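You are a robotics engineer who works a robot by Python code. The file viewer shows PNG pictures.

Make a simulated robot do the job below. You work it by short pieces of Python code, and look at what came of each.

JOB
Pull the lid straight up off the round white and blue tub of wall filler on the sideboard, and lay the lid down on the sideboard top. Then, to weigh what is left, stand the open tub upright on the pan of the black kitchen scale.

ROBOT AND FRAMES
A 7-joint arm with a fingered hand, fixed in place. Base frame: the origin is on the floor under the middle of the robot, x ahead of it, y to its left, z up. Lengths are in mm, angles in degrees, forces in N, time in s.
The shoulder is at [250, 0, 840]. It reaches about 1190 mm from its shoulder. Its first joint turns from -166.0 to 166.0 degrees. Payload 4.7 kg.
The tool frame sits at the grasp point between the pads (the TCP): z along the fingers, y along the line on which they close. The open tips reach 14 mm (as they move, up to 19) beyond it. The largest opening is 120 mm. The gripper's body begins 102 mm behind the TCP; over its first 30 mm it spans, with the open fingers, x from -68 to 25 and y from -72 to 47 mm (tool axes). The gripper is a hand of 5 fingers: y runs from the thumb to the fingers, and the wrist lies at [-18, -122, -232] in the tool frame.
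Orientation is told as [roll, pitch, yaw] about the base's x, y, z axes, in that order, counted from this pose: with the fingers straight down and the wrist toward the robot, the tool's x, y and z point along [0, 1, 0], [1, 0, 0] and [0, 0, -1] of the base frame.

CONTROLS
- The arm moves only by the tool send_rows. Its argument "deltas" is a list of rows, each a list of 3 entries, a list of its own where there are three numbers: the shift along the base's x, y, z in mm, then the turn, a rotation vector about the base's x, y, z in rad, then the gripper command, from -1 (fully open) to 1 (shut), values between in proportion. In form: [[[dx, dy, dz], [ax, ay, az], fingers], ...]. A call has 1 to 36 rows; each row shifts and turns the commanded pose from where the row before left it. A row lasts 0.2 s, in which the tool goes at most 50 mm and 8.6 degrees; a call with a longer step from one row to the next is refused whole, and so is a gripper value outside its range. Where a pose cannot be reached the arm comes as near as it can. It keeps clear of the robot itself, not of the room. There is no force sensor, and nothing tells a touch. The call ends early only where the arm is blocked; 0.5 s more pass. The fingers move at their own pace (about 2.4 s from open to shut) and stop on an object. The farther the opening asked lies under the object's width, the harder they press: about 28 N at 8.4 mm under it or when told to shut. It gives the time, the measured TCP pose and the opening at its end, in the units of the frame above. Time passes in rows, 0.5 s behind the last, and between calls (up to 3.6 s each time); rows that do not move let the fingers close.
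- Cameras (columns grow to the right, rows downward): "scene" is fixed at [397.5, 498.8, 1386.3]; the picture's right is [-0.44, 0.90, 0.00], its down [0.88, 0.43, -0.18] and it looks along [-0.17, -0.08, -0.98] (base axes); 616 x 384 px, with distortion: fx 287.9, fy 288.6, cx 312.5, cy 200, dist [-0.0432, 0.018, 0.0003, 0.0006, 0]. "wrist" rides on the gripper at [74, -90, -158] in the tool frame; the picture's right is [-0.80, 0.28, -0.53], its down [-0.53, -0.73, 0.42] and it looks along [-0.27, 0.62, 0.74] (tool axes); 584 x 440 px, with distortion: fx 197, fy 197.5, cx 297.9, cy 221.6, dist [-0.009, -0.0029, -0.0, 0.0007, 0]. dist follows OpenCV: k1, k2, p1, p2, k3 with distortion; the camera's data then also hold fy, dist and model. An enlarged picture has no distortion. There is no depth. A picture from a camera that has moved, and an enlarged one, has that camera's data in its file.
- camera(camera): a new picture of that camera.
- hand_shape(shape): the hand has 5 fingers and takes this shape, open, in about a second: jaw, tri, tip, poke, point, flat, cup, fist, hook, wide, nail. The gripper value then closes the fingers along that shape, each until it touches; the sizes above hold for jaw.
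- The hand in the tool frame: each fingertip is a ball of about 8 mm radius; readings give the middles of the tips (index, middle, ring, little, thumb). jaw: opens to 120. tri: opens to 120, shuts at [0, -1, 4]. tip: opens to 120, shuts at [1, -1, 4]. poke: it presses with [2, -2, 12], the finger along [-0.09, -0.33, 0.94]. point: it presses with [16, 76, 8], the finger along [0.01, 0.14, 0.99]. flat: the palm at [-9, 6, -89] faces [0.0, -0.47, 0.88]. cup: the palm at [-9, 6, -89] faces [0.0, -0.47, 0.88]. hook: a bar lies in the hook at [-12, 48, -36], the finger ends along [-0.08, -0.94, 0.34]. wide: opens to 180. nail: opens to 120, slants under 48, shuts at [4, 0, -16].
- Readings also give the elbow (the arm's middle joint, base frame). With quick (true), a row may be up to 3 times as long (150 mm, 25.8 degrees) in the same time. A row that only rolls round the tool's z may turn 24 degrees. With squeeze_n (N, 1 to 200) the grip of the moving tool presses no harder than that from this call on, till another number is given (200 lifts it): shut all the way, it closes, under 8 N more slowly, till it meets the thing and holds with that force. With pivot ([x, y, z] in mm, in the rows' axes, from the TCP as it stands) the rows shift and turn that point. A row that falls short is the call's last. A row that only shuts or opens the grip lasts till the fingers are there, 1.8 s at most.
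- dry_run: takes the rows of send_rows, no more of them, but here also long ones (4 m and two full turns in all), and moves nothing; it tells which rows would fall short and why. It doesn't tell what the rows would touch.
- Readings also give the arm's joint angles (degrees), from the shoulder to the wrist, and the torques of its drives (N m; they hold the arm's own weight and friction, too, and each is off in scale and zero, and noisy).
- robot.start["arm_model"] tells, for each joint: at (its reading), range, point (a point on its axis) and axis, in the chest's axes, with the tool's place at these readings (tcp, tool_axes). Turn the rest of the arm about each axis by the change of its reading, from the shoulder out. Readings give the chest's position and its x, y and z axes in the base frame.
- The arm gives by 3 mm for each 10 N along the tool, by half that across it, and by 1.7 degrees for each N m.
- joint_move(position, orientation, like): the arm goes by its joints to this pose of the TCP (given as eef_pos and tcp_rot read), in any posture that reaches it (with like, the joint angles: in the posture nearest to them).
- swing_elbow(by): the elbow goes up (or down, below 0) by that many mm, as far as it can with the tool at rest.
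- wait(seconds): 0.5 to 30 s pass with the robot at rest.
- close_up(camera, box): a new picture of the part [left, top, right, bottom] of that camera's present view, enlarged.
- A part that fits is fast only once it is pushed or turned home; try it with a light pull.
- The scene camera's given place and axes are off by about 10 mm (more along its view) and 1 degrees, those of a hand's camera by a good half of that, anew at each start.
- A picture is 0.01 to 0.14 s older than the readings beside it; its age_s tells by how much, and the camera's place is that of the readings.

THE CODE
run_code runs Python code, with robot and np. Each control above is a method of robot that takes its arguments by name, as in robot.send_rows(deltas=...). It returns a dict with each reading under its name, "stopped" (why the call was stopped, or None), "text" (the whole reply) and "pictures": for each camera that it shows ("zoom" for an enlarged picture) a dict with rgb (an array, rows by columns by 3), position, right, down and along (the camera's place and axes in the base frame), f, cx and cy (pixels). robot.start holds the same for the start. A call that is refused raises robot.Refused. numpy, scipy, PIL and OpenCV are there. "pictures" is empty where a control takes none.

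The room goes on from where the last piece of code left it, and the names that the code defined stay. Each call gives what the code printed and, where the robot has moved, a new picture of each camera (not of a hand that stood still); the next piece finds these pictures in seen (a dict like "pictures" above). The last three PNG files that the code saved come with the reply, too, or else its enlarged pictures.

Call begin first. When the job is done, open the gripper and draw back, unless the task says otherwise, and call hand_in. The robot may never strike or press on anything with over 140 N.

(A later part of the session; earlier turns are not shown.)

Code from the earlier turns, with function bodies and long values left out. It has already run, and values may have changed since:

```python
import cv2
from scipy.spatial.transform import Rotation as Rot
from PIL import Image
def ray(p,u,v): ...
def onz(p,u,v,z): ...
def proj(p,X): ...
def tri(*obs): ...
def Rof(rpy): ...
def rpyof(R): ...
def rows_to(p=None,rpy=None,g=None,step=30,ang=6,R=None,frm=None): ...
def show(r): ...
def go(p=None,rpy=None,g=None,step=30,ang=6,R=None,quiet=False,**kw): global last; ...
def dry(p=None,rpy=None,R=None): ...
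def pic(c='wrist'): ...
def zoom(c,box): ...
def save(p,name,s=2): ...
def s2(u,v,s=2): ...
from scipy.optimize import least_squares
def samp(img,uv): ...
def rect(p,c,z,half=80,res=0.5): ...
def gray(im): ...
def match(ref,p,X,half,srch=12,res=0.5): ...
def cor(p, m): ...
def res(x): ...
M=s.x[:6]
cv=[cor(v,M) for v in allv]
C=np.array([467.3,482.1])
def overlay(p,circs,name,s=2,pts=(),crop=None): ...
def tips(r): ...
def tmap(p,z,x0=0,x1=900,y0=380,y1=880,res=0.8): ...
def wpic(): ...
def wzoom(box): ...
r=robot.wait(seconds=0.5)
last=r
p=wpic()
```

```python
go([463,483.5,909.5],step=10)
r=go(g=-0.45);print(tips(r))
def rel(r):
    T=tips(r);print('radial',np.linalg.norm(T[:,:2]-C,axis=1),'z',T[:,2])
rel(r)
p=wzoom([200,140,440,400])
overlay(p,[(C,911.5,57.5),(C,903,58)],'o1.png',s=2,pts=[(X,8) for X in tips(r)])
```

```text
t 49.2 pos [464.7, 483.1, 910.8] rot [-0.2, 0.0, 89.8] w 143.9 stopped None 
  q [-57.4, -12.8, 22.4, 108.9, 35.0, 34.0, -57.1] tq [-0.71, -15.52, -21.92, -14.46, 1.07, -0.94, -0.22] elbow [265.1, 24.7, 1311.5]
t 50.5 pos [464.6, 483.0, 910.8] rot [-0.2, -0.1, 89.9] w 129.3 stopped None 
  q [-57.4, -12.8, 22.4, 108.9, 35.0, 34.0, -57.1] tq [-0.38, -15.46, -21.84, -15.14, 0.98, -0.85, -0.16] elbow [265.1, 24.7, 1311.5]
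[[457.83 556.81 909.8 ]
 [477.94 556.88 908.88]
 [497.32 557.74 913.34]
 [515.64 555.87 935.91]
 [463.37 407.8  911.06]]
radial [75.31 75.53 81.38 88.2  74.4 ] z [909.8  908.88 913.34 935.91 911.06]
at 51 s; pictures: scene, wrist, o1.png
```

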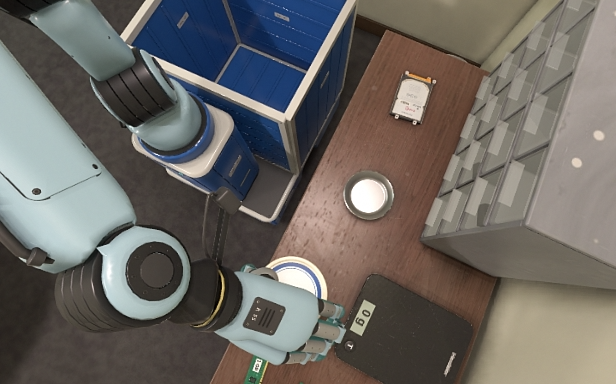

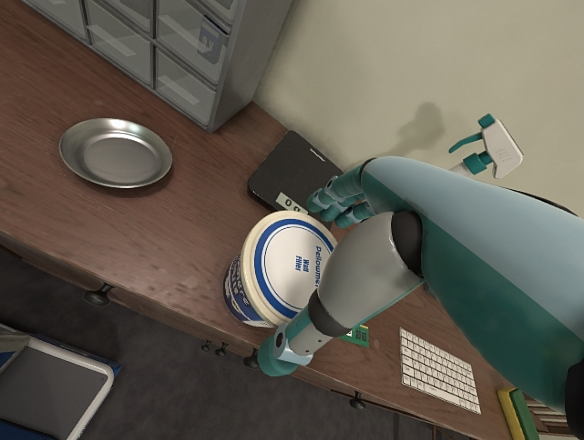

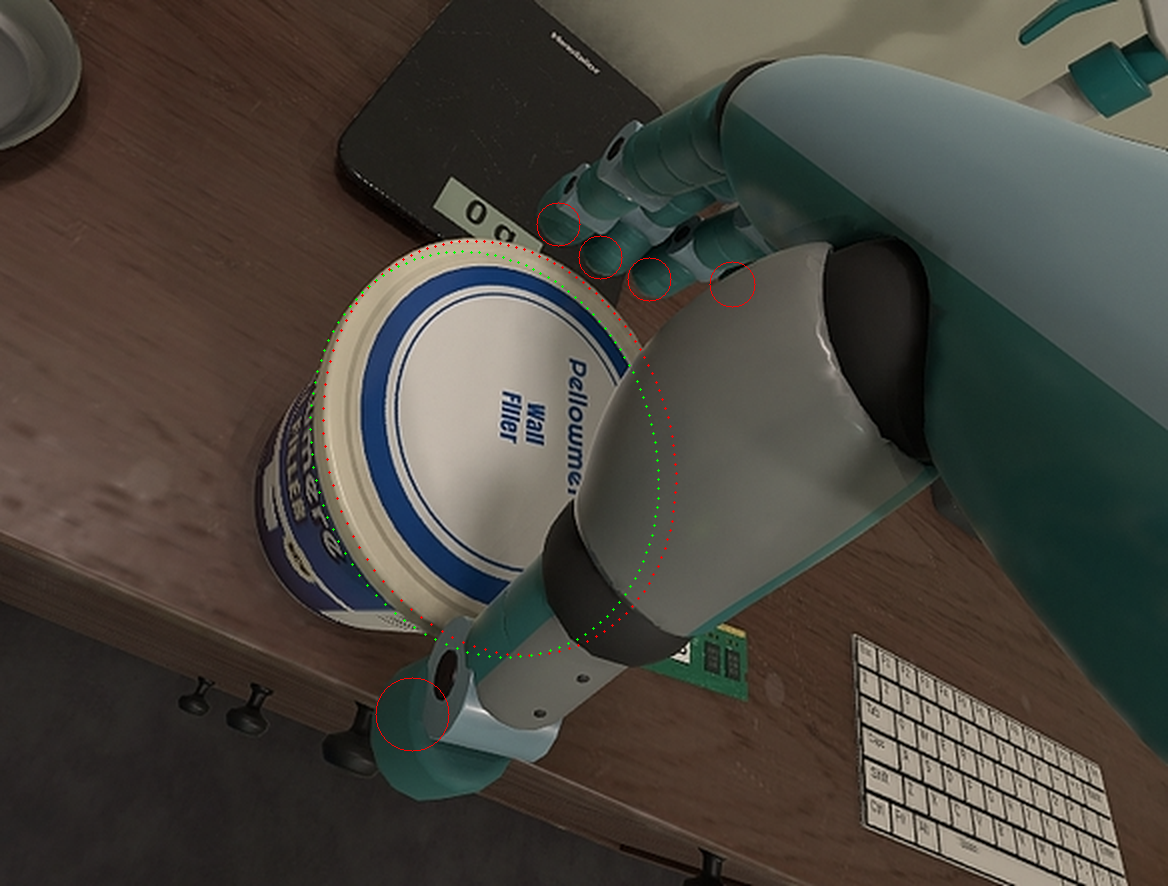

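```python
go([462.5,483.2,908],step=10)
r=go(g=1,squeeze_n=15);rel(r)
r=robot.wait(seconds=1);show(r);rel(r);print(r['fingertips'])
p=wzoom([200,140,440,400])
overlay(p,[(C,911.5,57.5),(C,903,58),(C,801,48.5)],'o1.png',s=2,pts=[(X,8) for X in tips(r)])
```

```text
t 51.2 pos [464.2, 483.6, 908.4] rot [-0.2, -0.1, 89.9] w 129.1 stopped None 
  q [-57.4, -13.0, 22.5, 109.1, 35.2, 33.9, -57.3] tq [-0.18, -15.29, -21.29, -14.68, 1.07, -0.74, -0.21] elbow [264.4, 21.6, 1312.3]
t 52.4 pos [464.3, 483.6, 908.3] rot [-0.2, 0.0, 89.9] w 110.3 stopped None 
  q [-57.4, -12.9, 22.5, 109.0, 35.1, 33.9, -57.3] tq [-0.5, -16.29, -21.63, -14.47, 1.1, -0.66, -0.17] elbow [267.7, 22.8, 1311.0]
radial [66.29 66.02 67.59 77.55 66.16] z [903.68 904.45 908.61 927.38 905.5 ]
t 53.4 pos [464.4, 483.6, 908.8] rot [-0.2, 0.3, 89.9] w 114.6 stopped None 
  q [-57.5, -12.8, 22.3, 108.9, 34.6, 34.1, -56.8] tq [0.21, -14.94, -20.13, -13.32, 0.83, -0.6, -0.18] elbow [267.7, 22.8, 1311.0]
radial [64.33 64.93 65.84 71.5  65.4 ] z [903.15 903.73 908.32 924.   905.35]
[[7.0, 62.1, 5.3], [-15.1, 62.3, 4.8], [-33.5, 56.8, 0.3], [-50.3, 52.0, -15.3], [0.2, -66.8, 3.8]]
at 53 s; pictures: scene, wrist, o1.png
```

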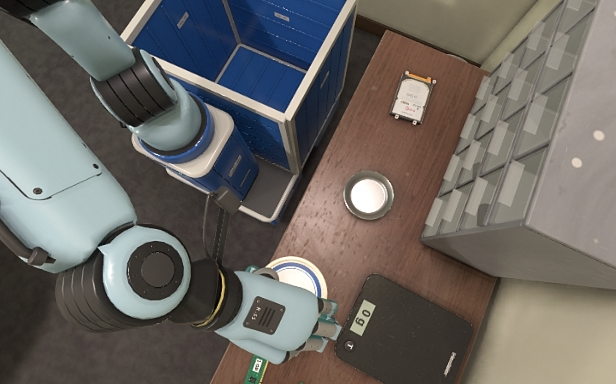

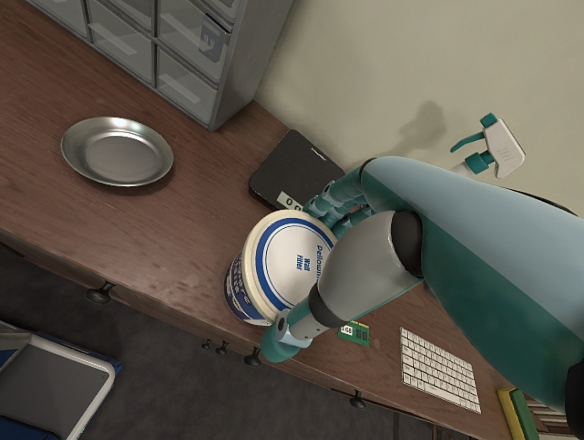

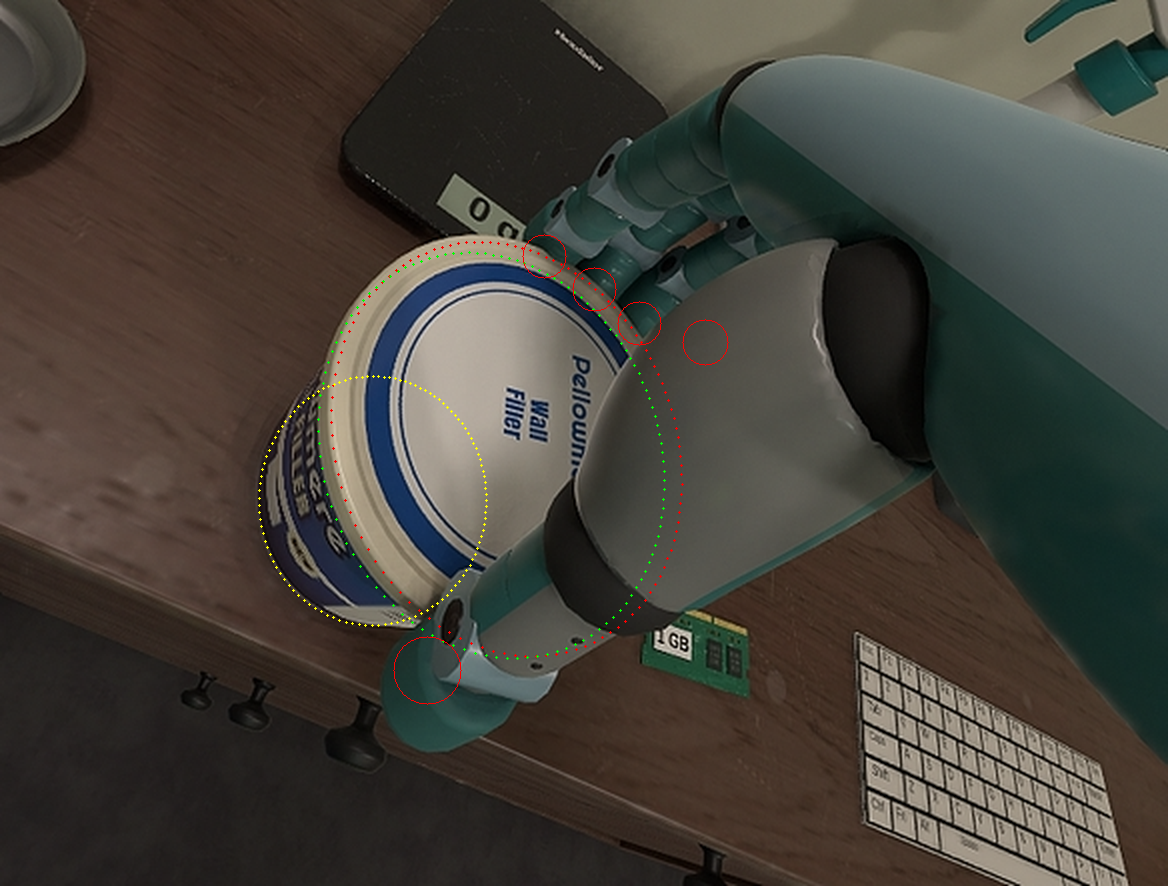

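```python
pA=p
r=go([462.5,483.2,918],step=1.5);rel(r)
p=wzoom([200,140,440,400])
overlay(p,[(C,921.5,57.5),(C,913,58),(C,801,48.5)],'o1.png',s=2)
```

```text
t 55.4 pos [462.3, 484.1, 922.7] rot [-0.3, 0.0, 89.8] w 107.0 stopped None 
  q [-57.6, -13.0, 21.4, 108.4, 33.3, 35.2, -55.0] tq [0.32, -11.39, -17.85, -10.95, 0.28, -0.23, -0.28] elbow [261.7, 17.7, 1310.1]
radial [60.05 60.81 63.63 70.41 54.08] z [916.57 918.07 921.77 938.26 916.  ]
at 55 s; pictures: scene, wrist, o1.png
```

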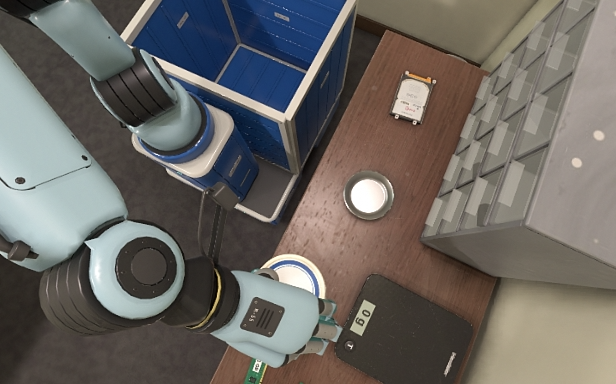

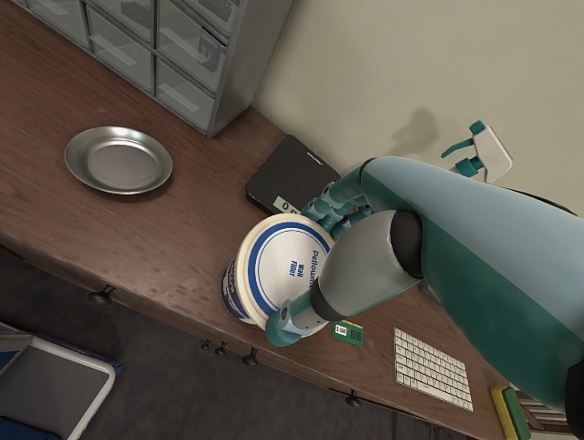

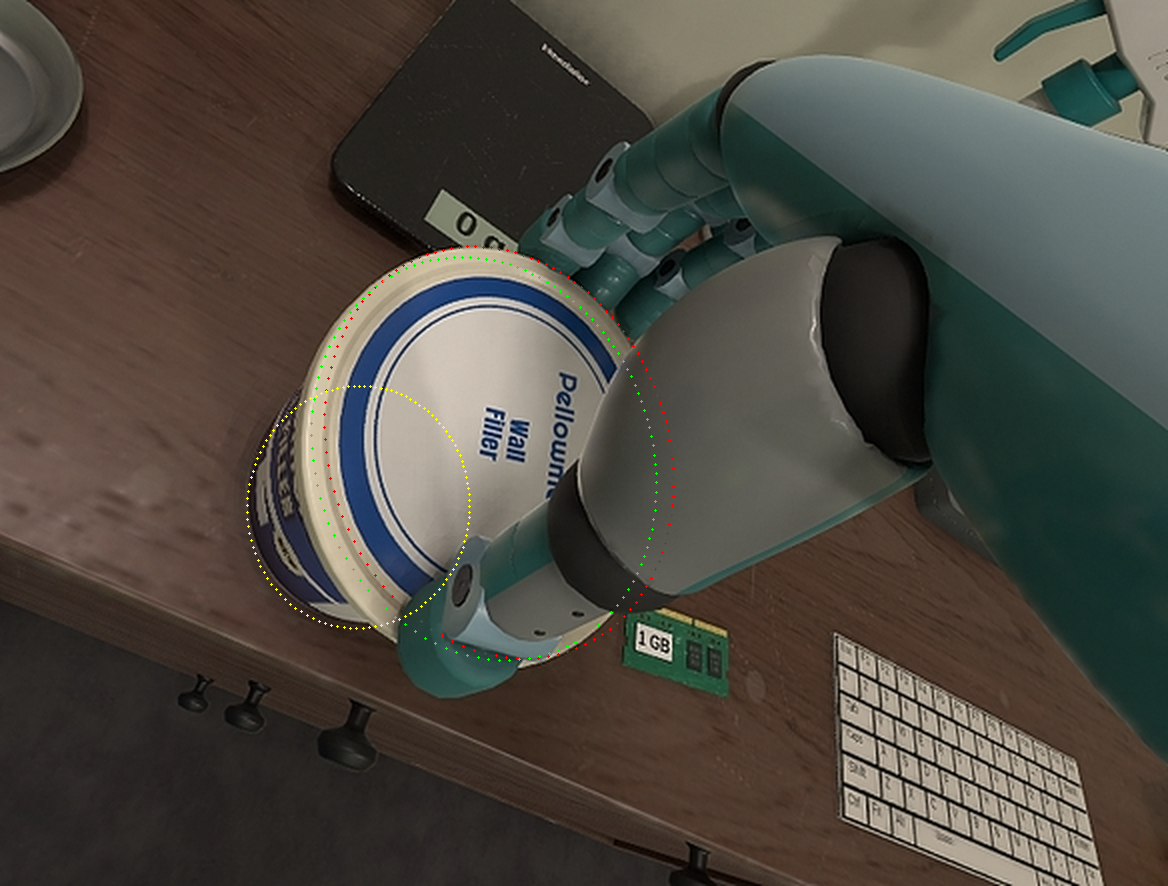

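```python
pB=p;print(r['fingertips'])
q=wzoom([210,240,330,350]);save(q,'q1.png')
sz=zoom('scene',[230,230,360,350]);save(sz,'q2.png')
def ringpts(p,c,z,n=np.array([0,0,1.]),r0=48.6,angs=np.arange(0,360,4),w=7):
    # outer edge of the blue ring
    a1=np.cross([0,1,0],n);a1/=np.linalg.norm(a1);a2=np.cross(n,a1);out=[]
    for a in np.radians(angs):
        rr=np.arange(r0-w,r0+w,0.1);P=np.r_[c,z]+np.outer(rr,a1*np.cos(a)+a2*np.sin(a))
        uv=proj(p,P);col=samp(p['rgb'],uv)
        blue=(col[:,2]-col[:,0]>25)&(col[:,2]>col[:,1]+12)
        idx=np.where(blue)[0]
        if len(idx)>20 and idx[-1]<len(rr)-12:
            j=idx[-1];cc=col[j+10]
            if cc[0]>cc[2]+8 and cc[0]>90: out.append(uv[j])
    return np.array(out)
def fitring(pp,x0,r0=48.6):
    def f(x):
        n=np.array([x[3],x[4],1]);n/=np.linalg.norm(n);out=[]
        for p,uv in pp:
            for u,v in uv:
                o,d=ray(p,u,v);X=o+d*((x[:3]-o)@n)/(d@n);out.append(np.linalg.norm(X-x[:3])-r0)
        return np.array(out)
    s=least_squares(f,x0,loss='soft_l1',f_scale=0.3);return s.x,np.sqrt(np.mean(s.fun**2)),len(s.fun)
for nm,pp,c,z in (('orig',cv[13],C,911),('A',pA,C,911),('B',pB,C+[-4,-4],917)):
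    uv=ringpts(pp,c,z,w=9);x,e,n=fitring([(pp,uv)],np.r_[c,z,0,0]);print(nm,x[:3],np.degrees(x[3:]),e,n)
```

```text
[[6.3, 57.0, 6.1], [-13.7, 58.2, 4.7], [-32.9, 55.2, 1.1], [-50.3, 52.0, -15.3], [-0.8, -55.9, 6.7]]
orig [467.4  482.31 910.61] [ 0.35 -0.03] 0.041077831985787946 90
A [466.49 484.4  909.11] [ 1.03 -0.44] 0.046338694313198814 40
B [466.13 480.09 914.36] [ 1.61 -8.33] 0.03675313845643164 43
at 55 s; pictures: q1.png, q2.png
```

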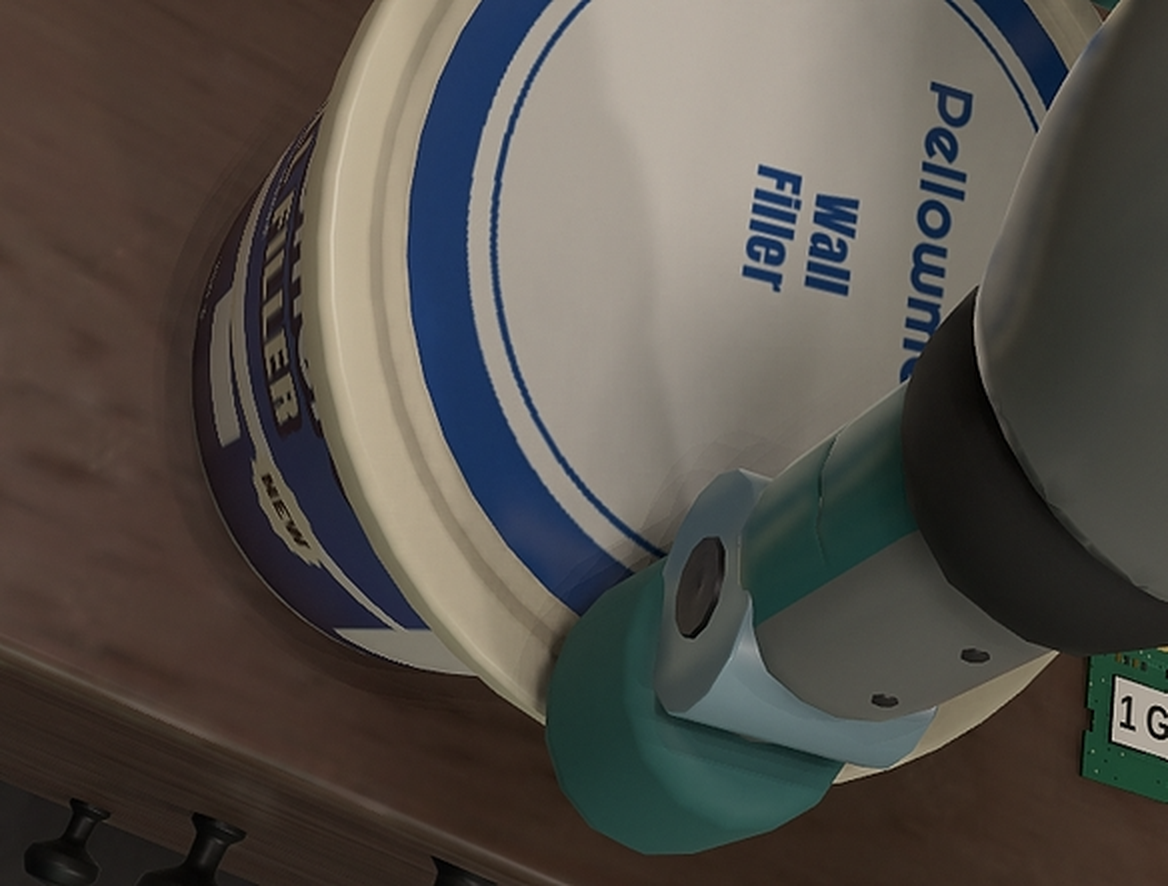

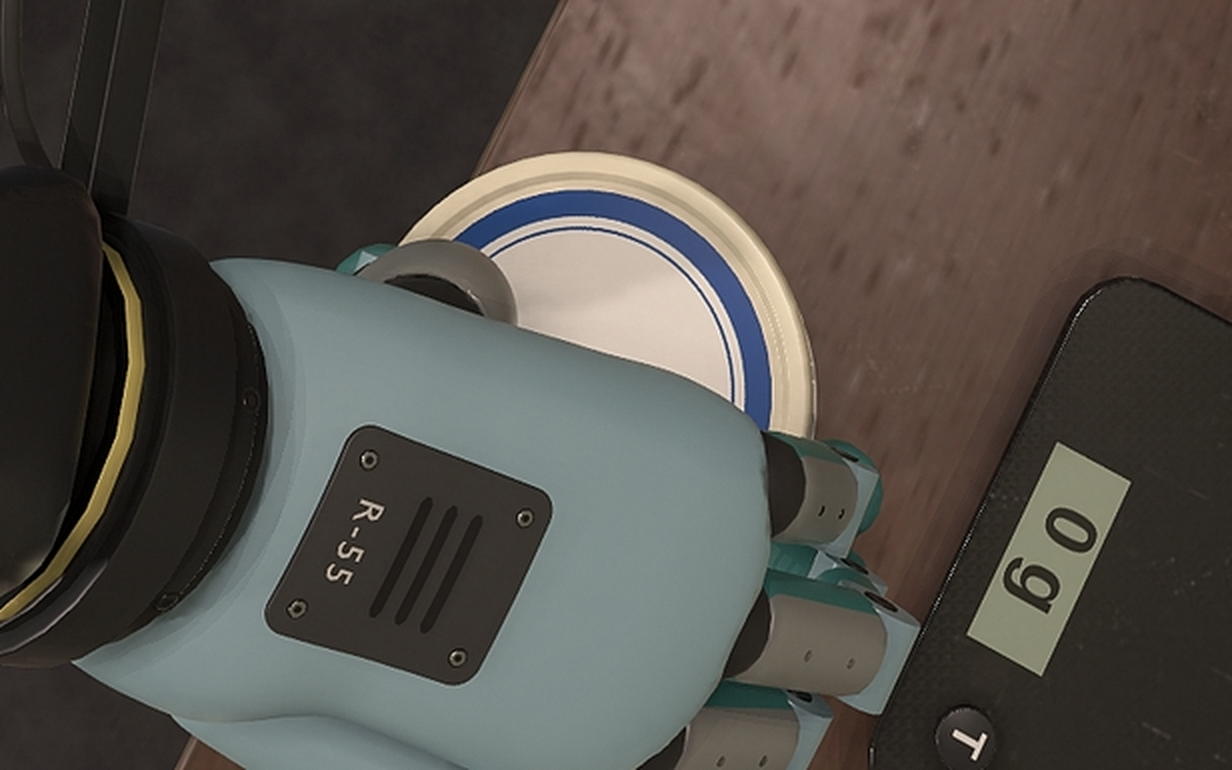

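```python
def tubR(z): return 48.5+(54-48.5)*(z-801)/100
def unwrap(p,R=np.eye(3),t=np.zeros(3),a0=150,a1=280,z0=798,z1=905,res=0.25):
    A,Z=np.meshgrid(np.radians(np.arange(a0,a1,res*1.1)),np.arange(z1,z0,-res))
    P=np.stack([tubR(Z)*np.cos(A),tubR(Z)*np.sin(A),Z-801],-1).reshape(-1,3)@R.T+np.r_[C,801]+t
    uv=proj(p,P).astype(np.float32).reshape(*A.shape,2)
    im=cv2.remap(p['rgb'],uv[...,0],uv[...,1],cv2.INTER_CUBIC)
    im[::40,:]=(255,255,0);im[:,::40]=(255,255,0)
    return im
Image.fromarray(np.vstack([np.hstack([unwrap(cv[12]),unwrap(pA)]),np.hstack([unwrap(pB),unwrap(q)])])).save('u.png')
```

```text
at 55 s; pictures: u.png
```

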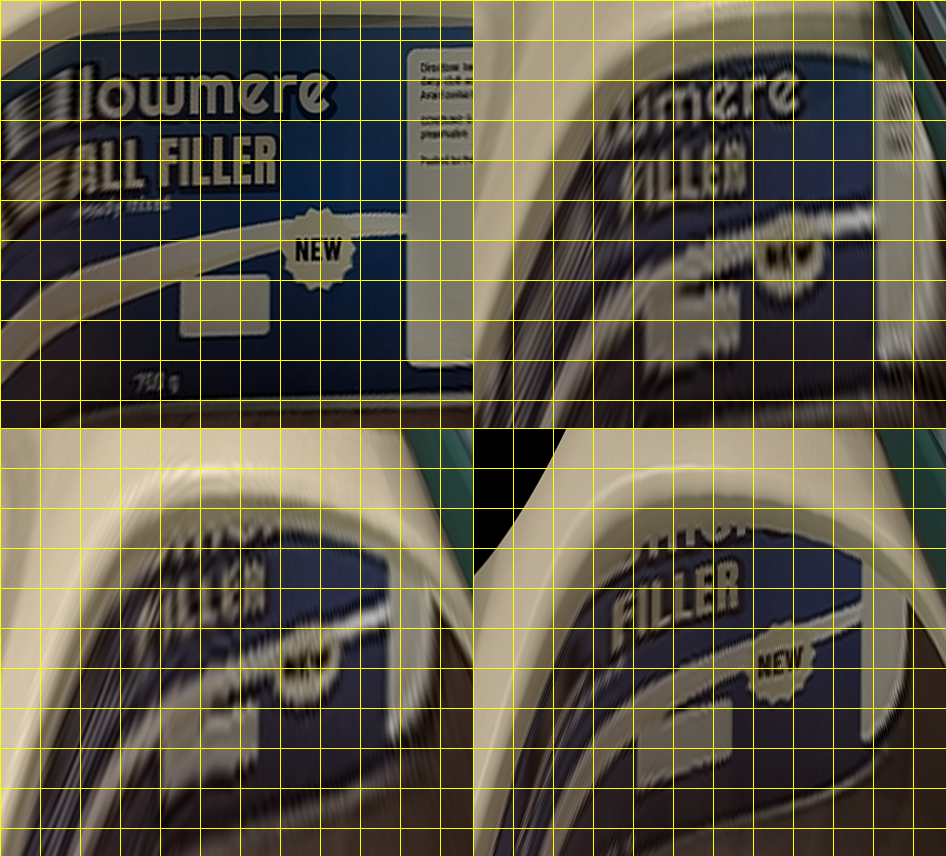

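```python
def uw3(u,v,a0=150,z1=905,res=.25):
    A=np.radians(a0+u*res*1.1);Z=z1-v*res
    return np.array([tubR(Z)*np.cos(A),tubR(Z)*np.sin(A),Z-801])
ref=[(269,275),(269,335),(408,365),(318,249),(275,137),(275,184),(407,214),(407,233)]
now=[(257,272),(258,332),(389,314),(308,234),(264,134),(265,180),(388,175),(388,192)]
P=np.array([uw3(*a) for a in ref]);UV=proj(q,np.array([uw3(*a) for a in now])+np.r_[C,801])
for tx in (-2,0,2,4,6,8.3):
    def f(x):
        R=Rot.from_euler('zyx',[x[2],x[3],tx],degrees=True).as_matrix()
        return (proj(q,P@R.T+np.r_[C+x[:2],801+48.5*abs(np.sin(np.radians(tx)))])-UV).ravel()
    s=least_squares(f,np.zeros(4));print(tx,s.x,np.sqrt(np.mean(s.fun**2)))
```

```text
-2 [-2.27  0.04  0.29 -0.32] 2.0182226957454357
0 [-1.26  1.99 -0.2  -0.29] 0.5286435938628793
2 [-1.05  3.27 -0.57 -0.27] 1.7401517476237325
4 [-0.78  4.5  -0.98 -0.26] 3.4028811682149707
6 [-0.48  5.67 -1.43 -0.27] 5.101263602109685
8.3 [-0.07  6.95 -1.98 -0.31] 7.070061903174423
at 55 s; pictures: none, as the robot has not moved
```

```python
def tool_of(p):
    # tool pose from a (corrected) wrist picture
    Rc=np.stack([p['right'],p['down'],p['along']],1);Rc0=np.stack([cv[0]['right'],cv[0]['down'],cv[0]['along']],1)
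    Rt0=Rof(robot.start['tcp_rot']);t0=np.array(robot.start['eef_pos'])
    Rt=Rc@Rc0.T@Rt0;off=Rt0.T@(cv[0]['position']-t0)
    return Rt,p['position']-Rt@off
def ontoolx(p,u,v,x):
    Rt,t=tool_of(p);o,d=ray(p,u,v);o=Rt.T@(o-t);d=Rt.T@d
    return o+d*(x-o[0])/d[0]
for x in (6,9,12):
    print(x,'thumb IP A',ontoolx(pA,*s2(452,620),x),'B',ontoolx(pB,*s2(462,583),x))
for x in (13,16):
    print(x,'index DIP',ontoolx(pA,*s2(557,212),x),'PIP',ontoolx(pA,*s2(605,168),x))
save(pA,'a.png')
```

```text
6 thumb IP A [  6.   -57.94 -15.04] B [  6.   -50.16 -13.97]
9 thumb IP A [  9.   -59.32 -21.54] B [  9.   -51.9  -20.51]
12 thumb IP A [ 12.   -60.7  -28.03] B [ 12.   -53.63 -27.06]
13 index DIP [13.   69.74 -8.23] PIP [ 13.    71.51 -33.34]
16 index DIP [ 16.    61.62 -15.85] PIP [ 16.    63.3  -39.67]
at 55 s; pictures: a.png
```

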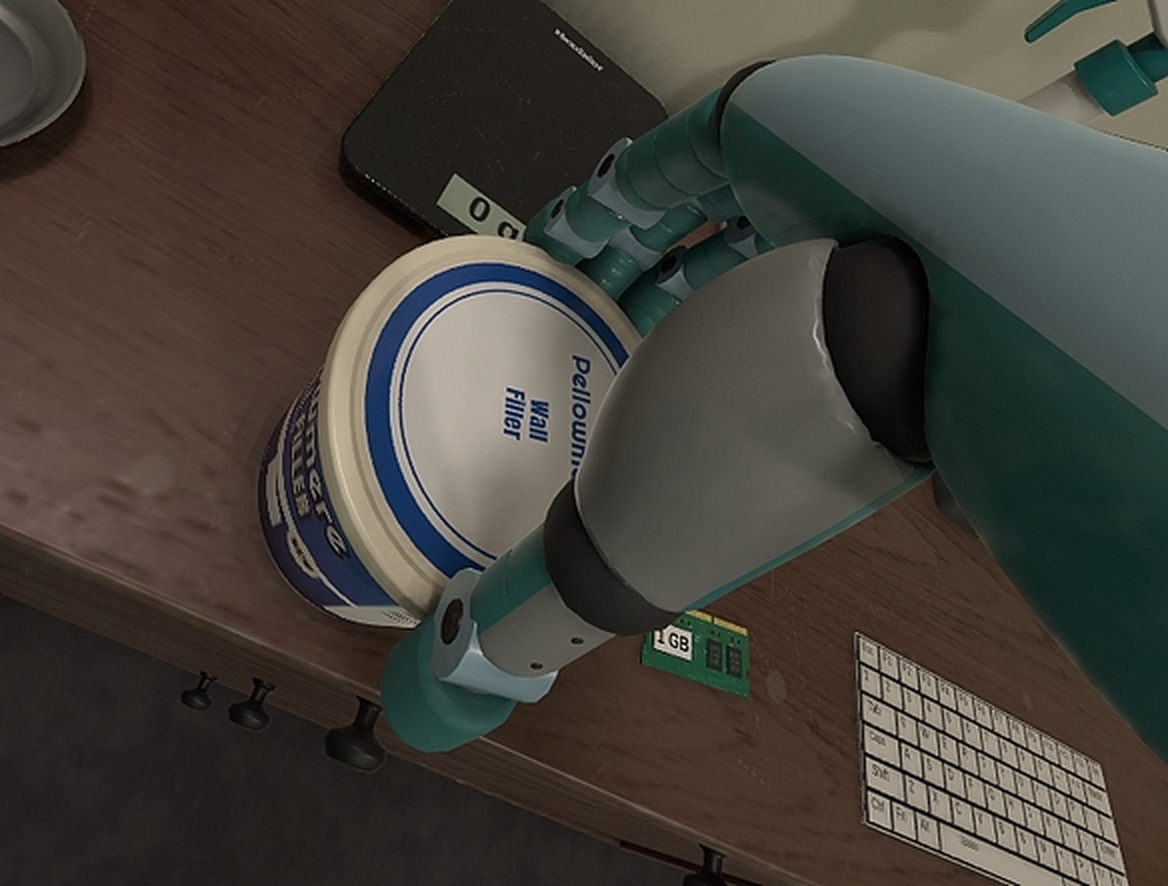

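```python
r=go([462.5,483.2,921],g=-0.25,step=1.5);rel(r)
r=go(g=-0.6);rel(r)
def lidfit(p,c,z,n=(0,0),w=9):
    x=np.r_[c,z,n]
    for it in range(2):
        nn=np.array([x[3],x[4],1]);nn/=np.linalg.norm(nn)
        uv=ringpts(p,x[:2],x[2],nn,w=w);x,e,k=fitring([(p,uv)],x)
    print('lid',x[:3],'tilt',np.degrees(x[3:]),round(e,2),k);return x
p=wzoom([200,140,440,400]);x=lidfit(p,C,912);save(p,'a.png')
```

```text
t 56.5 pos [463.4, 482.0, 920.8] rot [-0.2, 0.0, 89.8] w 116.6 stopped None 
  q [-57.4, -13.2, 21.7, 108.7, 33.9, 35.1, -55.8] tq [0.12, -15.13, -20.92, -14.6, 1.01, -0.91, -0.19] elbow [263.1, 19.8, 1312.3]
radial [60.5  64.99 72.45 76.53 68.  ] z [915.17 915.84 921.12 939.17 917.6 ]
t 57.4 pos [463.3, 482.0, 920.4] rot [-0.2, -0.1, 89.9] w 142.3 stopped None 
  q [-57.4, -13.2, 21.7, 108.8, 34.0, 35.0, -55.9] tq [-0.44, -14.97, -21.75, -15.44, 0.91, -0.82, -0.13] elbow [263.1, 19.8, 1312.3]
radial [81.34 80.41 85.3  91.23 80.96] z [924.02 923.99 927.66 950.62 923.46]
lid [466.04 471.52 914.22] tilt [ 1.23 -6.11] 0.04 53
at 57 s; pictures: scene, wrist, a.png
```

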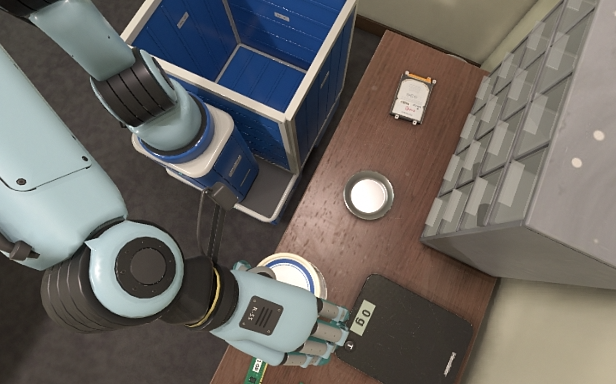

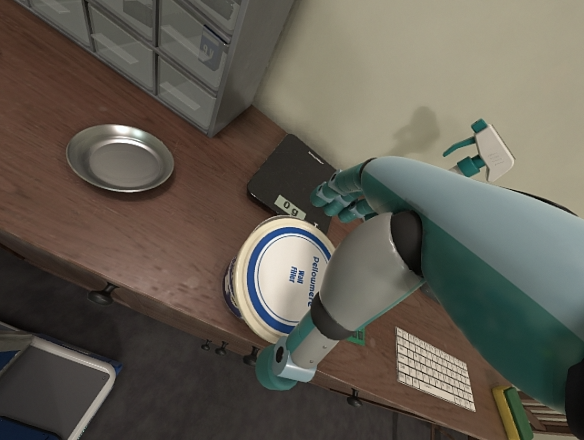

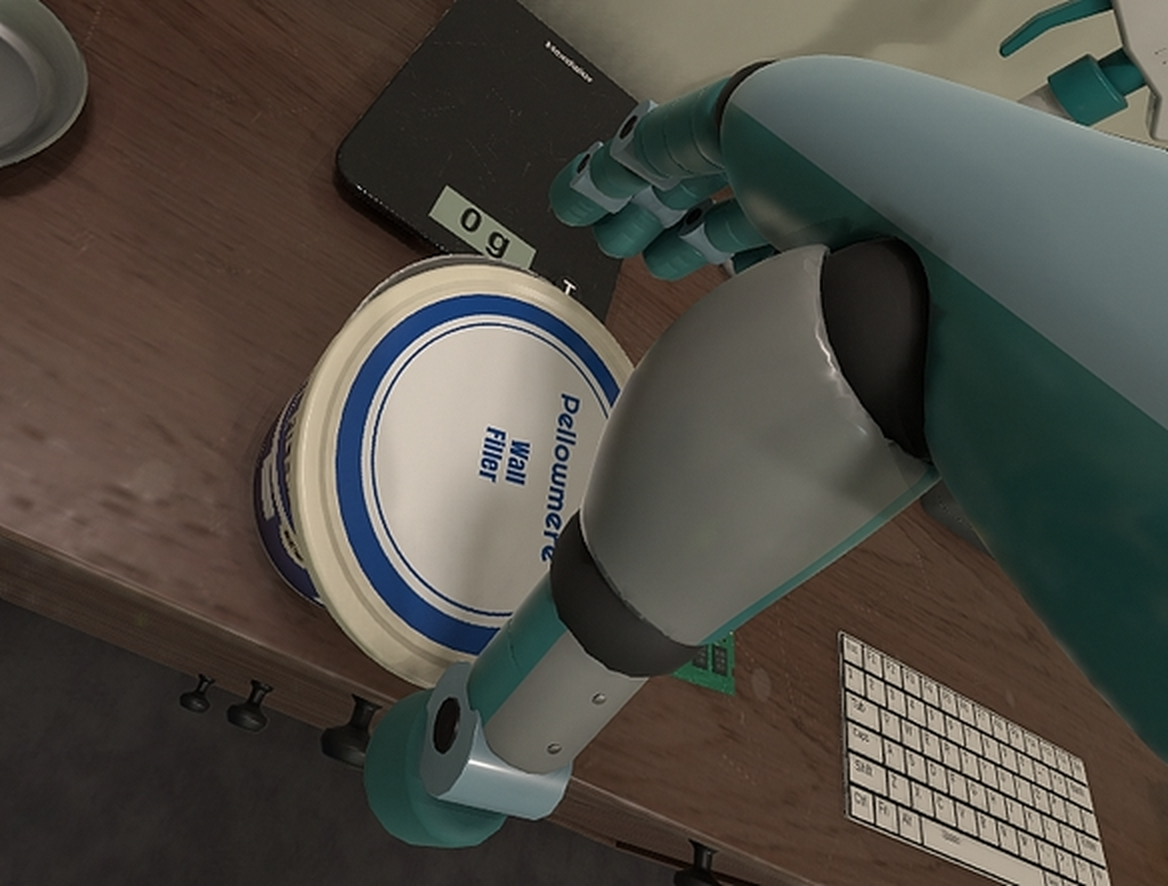

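```python
def Rlean(th,yaw=90): return Rot.from_euler('x',th,degrees=True).as_matrix()@Rof([0,0,yaw])
go([461.5,469,932],R=Rlean(11),step=6,ang=3)
r=go([461.3,469,906.8],step=6);print(tips(r))
r=go(g=-0.47);print(tips(r))
p=wzoom([200,140,440,400]);x=lidfit(p,x[:2],x[2],x[3:])
overlay(p,[],'o1.png',s=2,pts=[(X,8) for X in tips(r)])
```

```text
t 58.8 pos [461.9, 467.9, 932.5] rot [0.1, -11.0, 89.9] w 142.9 stopped None 
  q [-52.8, -19.4, 24.2, 114.1, 56.1, 32.8, -78.2] tq [0.27, -12.62, -20.45, -14.64, 1.23, -0.27, -0.17] elbow [240.1, -16.1, 1309.8]
t 60.2 pos [461.8, 467.6, 906.7] rot [0.2, -11.0, 89.9] w 142.9 stopped None 
  q [-52.8, -19.8, 27.4, 114.4, 60.4, 31.1, -83.2] tq [-0.71, -13.13, -20.63, -14.73, 1.26, -0.3, -0.2] elbow [245.2, -7.1, 1306.0]
[[454.95 546.16 925.56]
 [475.05 546.39 925.23]
 [495.36 544.95 928.76]
 [514.03 538.21 950.72]
 [460.77 387.77 894.45]]
t 61.5 pos [461.8, 467.6, 906.5] rot [0.2, -11.0, 89.9] w 134.3 stopped None 
  q [-52.8, -19.8, 27.4, 114.4, 60.4, 31.1, -83.2] tq [-0.39, -12.36, -21.15, -15.24, 1.16, -0.19, -0.15] elbow [245.2, -7.1, 1306.0]
[[455.32 539.34 920.06]
 [474.53 541.83 920.18]
 [494.74 540.67 923.35]
 [514.01 533.57 945.54]
 [462.38 396.86 893.05]]
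lid [467.48 472.59 914.28] tilt [ 0.88 -6.37] 0.04 42
at 62 s; pictures: scene, wrist, o1.png
```

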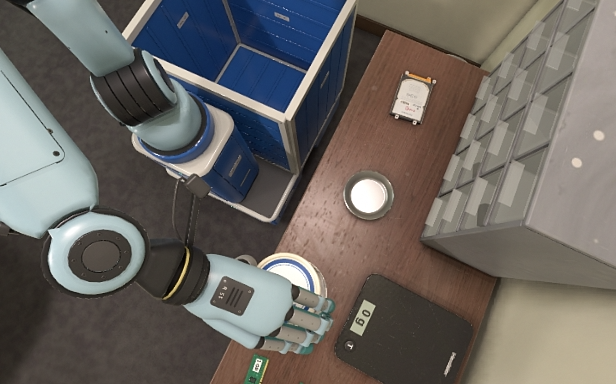

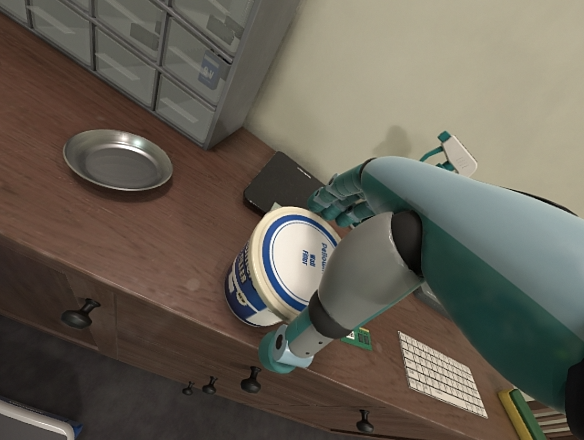

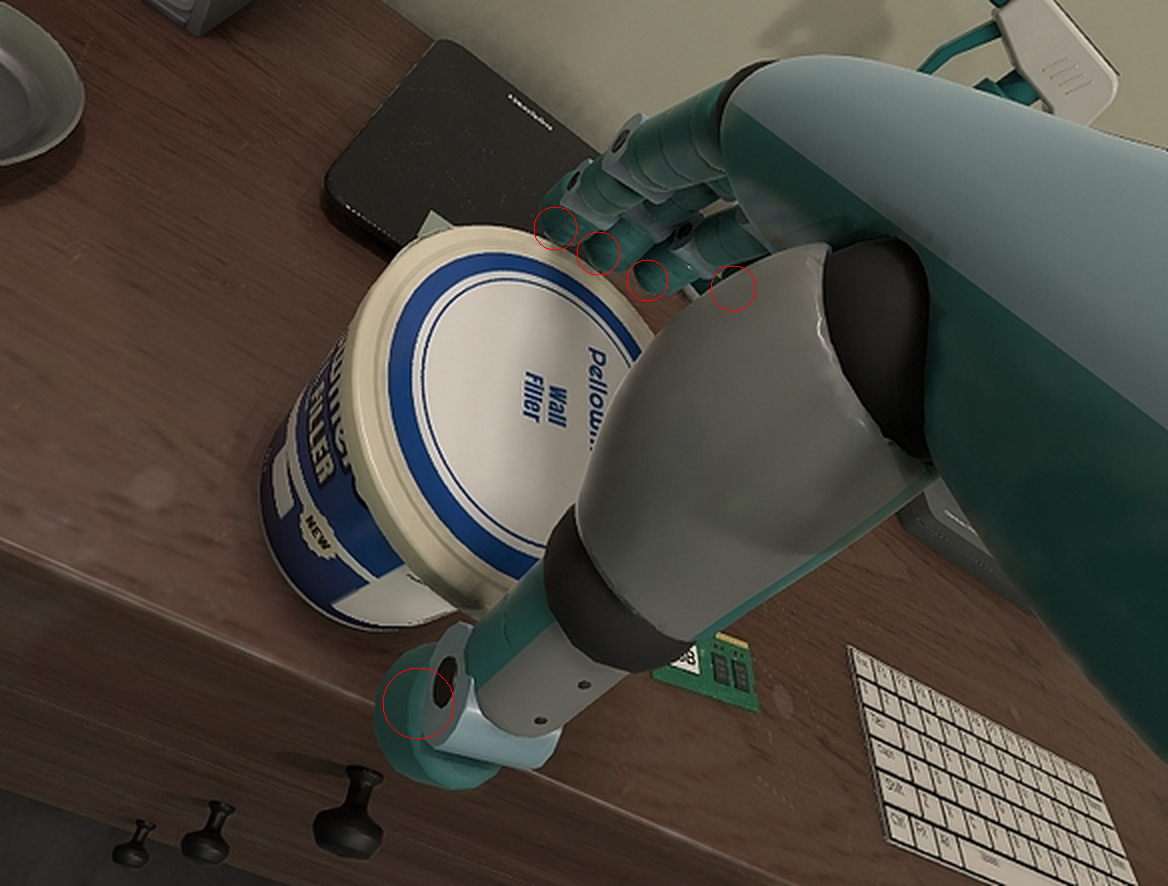

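```python
go([463,470,906.8],step=3,quiet=True)
r=go(g=1,squeeze_n=5);print(tips(r))
r=robot.wait(seconds=1);show(r);print(tips(r));print(r['fingertips'])
p=wzoom([200,140,440,400]);x=lidfit(p,x[:2],x[2],x[3:])
overlay(p,[],'o1.png',s=2,pts=[(X,8) for X in tips(r)])
```

```text
t 63.7 pos [463.2, 469.9, 906.2] rot [0.2, -10.9, 89.9] w 111.5 stopped None 
  q [-52.8, -19.4, 27.3, 114.1, 60.2, 31.2, -83.1] tq [-0.72, -12.7, -21.21, -15.17, 1.15, -0.26, -0.18] elbow [249.9, -5.2, 1305.1]
[[456.3  536.14 914.5 ]
 [476.3  534.55 914.13]
 [495.6  528.8  917.34]
 [514.56 525.15 936.13]
 [462.87 403.09 890.38]]
t 64.7 pos [463.3, 469.9, 906.4] rot [0.2, -11.0, 89.9] w 111.4 stopped None 
  q [-52.8, -19.5, 27.4, 114.1, 60.3, 31.2, -83.2] tq [-0.16, -11.75, -21.13, -14.66, 1.09, -0.13, -0.17] elbow [246.7, -3.2, 1306.2]
[[456.4  536.12 914.81]
 [476.4  534.53 914.44]
 [495.7  528.78 917.64]
 [514.96 525.44 935.16]
 [462.97 403.11 890.46]]
[[7.0, 66.6, 4.4], [-13.0, 65.0, 4.4], [-32.3, 60.0, 0.1], [-51.5, 60.1, -17.8], [0.2, -68.6, 2.9]]
lid [466.03 472.5  913.17] tilt [ 0.99 -6.67] 0.04 38
at 65 s; pictures: scene, wrist, o1.png
```

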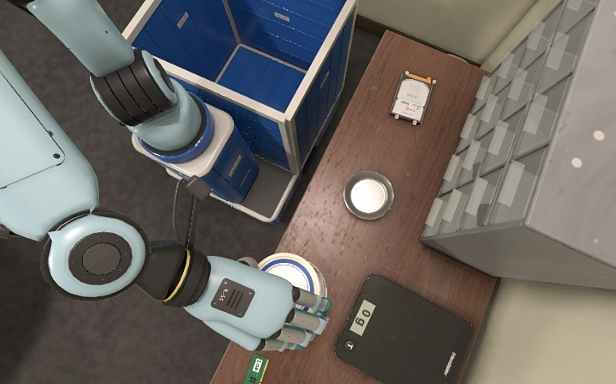

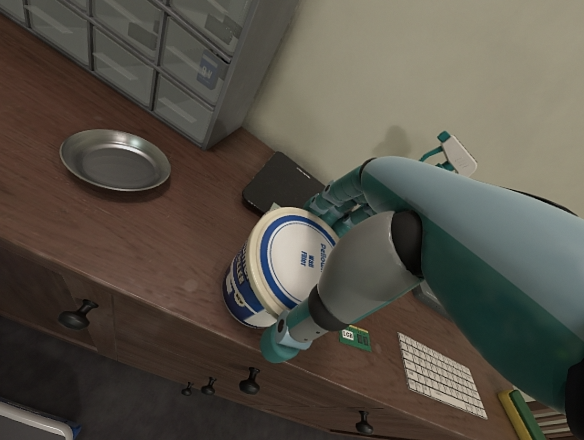

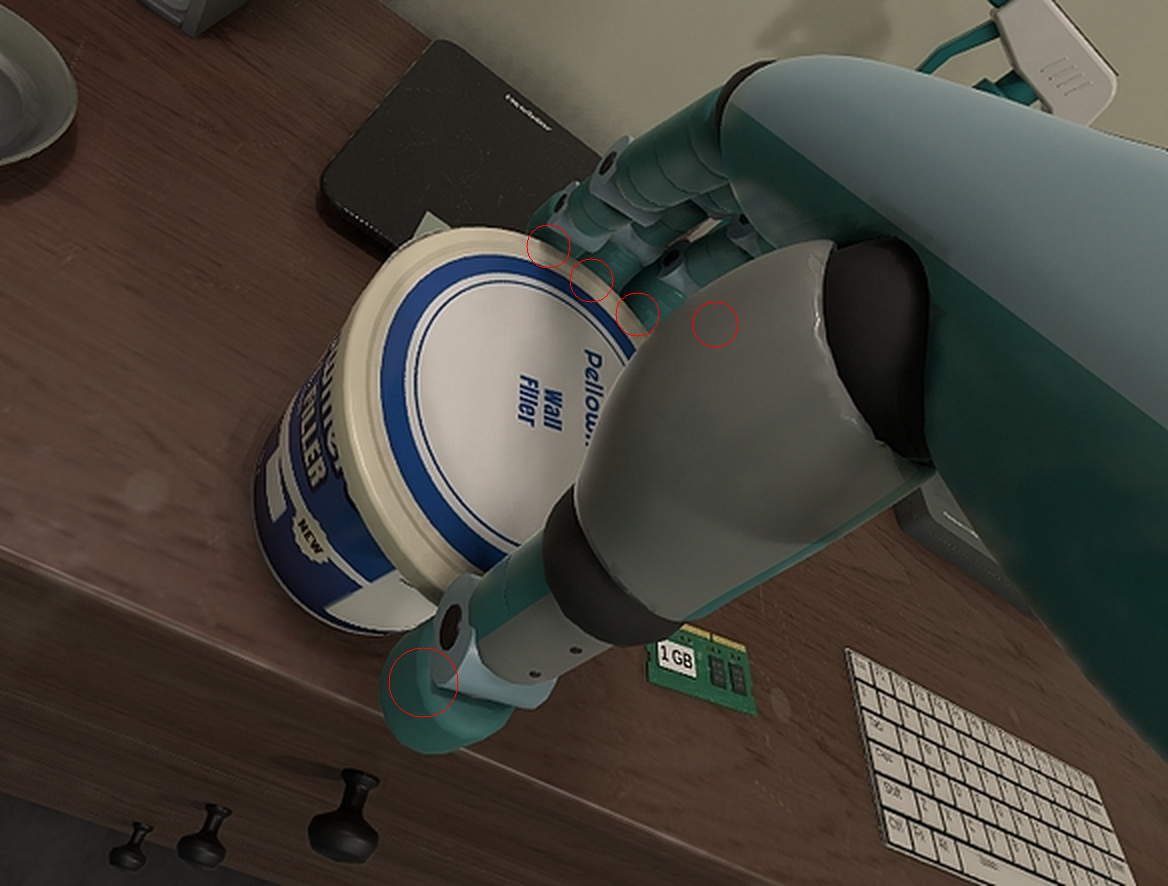

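```python
def lid_in_tool(p,x):
    Rt,t=tool_of(p);n=np.array([x[3],x[4],1]);n/=np.linalg.norm(n)
    print(' in tool',Rt.T@(x[:3]-t),np.degrees((Rt.T@n)[:2]))
lid_in_tool(p,x)
r=go([463,470,917],step=2);print(r['fingertips'])
p=wzoom([200,140,440,400]);x=lidfit(p,x[:2],x[2]+10,x[3:]);lid_in_tool(p,x);save(p,'a.png')
```

```text
in tool [-3.47  4.36 -5.44] [-0.82  4.33]
t 66.3 pos [465.6, 470.3, 916.5] rot [0.2, -11.0, 89.9] w 111.4 stopped None 
  q [-52.6, -19.3, 26.3, 113.8, 58.7, 31.9, -81.3] tq [-0.17, -12.54, -21.22, -14.77, 1.22, -0.19, -0.3] elbow [244.1, -8.5, 1306.0]
[[7.0, 66.6, 4.4], [-13.0, 65.0, 4.4], [-32.3, 60.0, 0.1], [-51.5, 60.1, -17.8], [0.2, -68.6, 2.9]]
lid [467.37 471.07 924.15] tilt [ 0.93 -6.49] 0.05 37
 in tool [-3.42  4.12 -5.85] [-0.75  4.42]
at 66 s; pictures: scene, wrist, a.png
```

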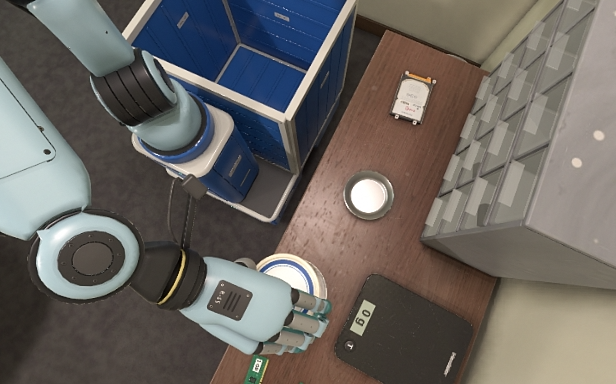

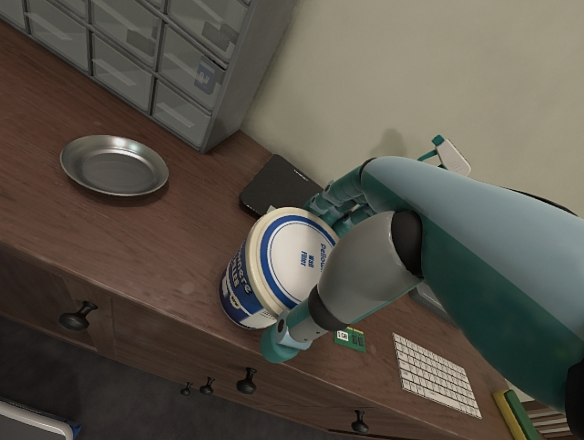

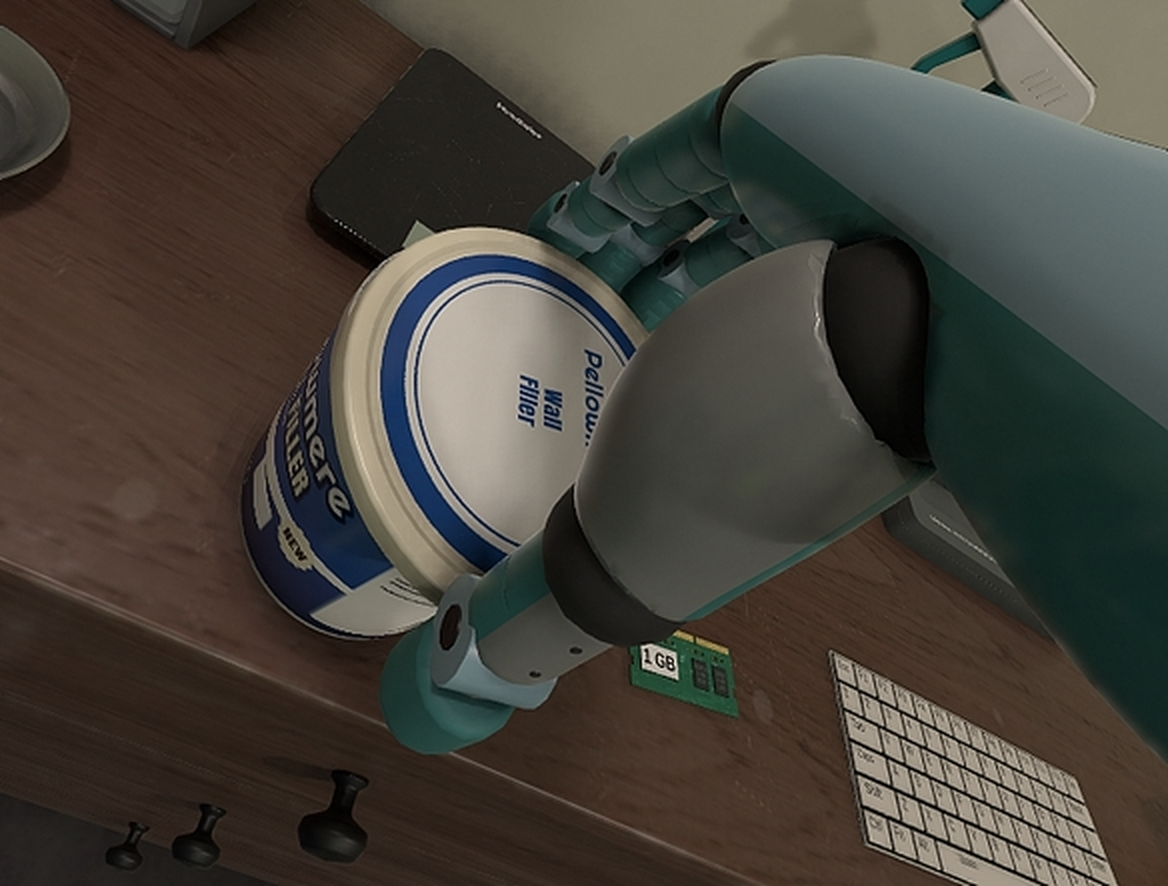

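```python
r=go([463,470,955],step=6,quiet=True)
p=wzoom([200,140,440,400]);x=lidfit(p,x[:2],x[2]+38,x[3:]);lid_in_tool(p,x)
w1=wpic()
r=go([340,481,950],R=Rlean(3),step=12,ang=1.5);print(r['fingertips'])
p=wzoom([200,140,440,400])
def lid_guess(p):
    Rt,t=tool_of(p);c=t+Rt@np.array([-3.4,4.2,-5.7]);n=Rt@np.array([np.radians(-.75),np.radians(4.4),-1]);return c[:2],c[2],n[:2]/n[2]
x=lidfit(p,*lid_guess(p));lid_in_tool(p,x)
w2=wpic()
D=np.array([239.5,539])
overlay(w1,[(D,818,50.5)],'o1.png',s=4,crop=(100,400,900,950))
overlay(w2,[(D,818,50.5),(C+[-1.3,2],907.3,55.5)],'o2.png',s=3,crop=(300,400,1500,1300))
```

```text
lid [466.43 471.88 962.53] tilt [ 0.95 -6.62] 0.04 39
 in tool [-3.46  4.36 -5.41] [-0.78  4.27]
t 70.8 pos [339.7, 480.3, 948.7] rot [-0.1, -3.1, 89.9] w 118.7 stopped None 
  q [-72.7, -18.6, 15.4, 118.0, 23.6, 28.4, -34.4] tq [-0.17, -10.73, -19.08, -15.67, 0.78, -1.55, -0.04] elbow [232.1, -47.7, 1320.9]
[[7.5, 65.2, 5.1], [-13.0, 65.0, 4.4], [-32.3, 60.0, 0.1], [-51.5, 60.1, -17.8], [-0.6, -69.0, 2.9]]
lid [343.43 482.13 954.01] tilt [-2.71  1.58] 0.05 36
 in tool [-3.72  4.15 -3.41] [2.65 4.64]
at 71 s; pictures: scene, wrist, o1.png, o2.png
```

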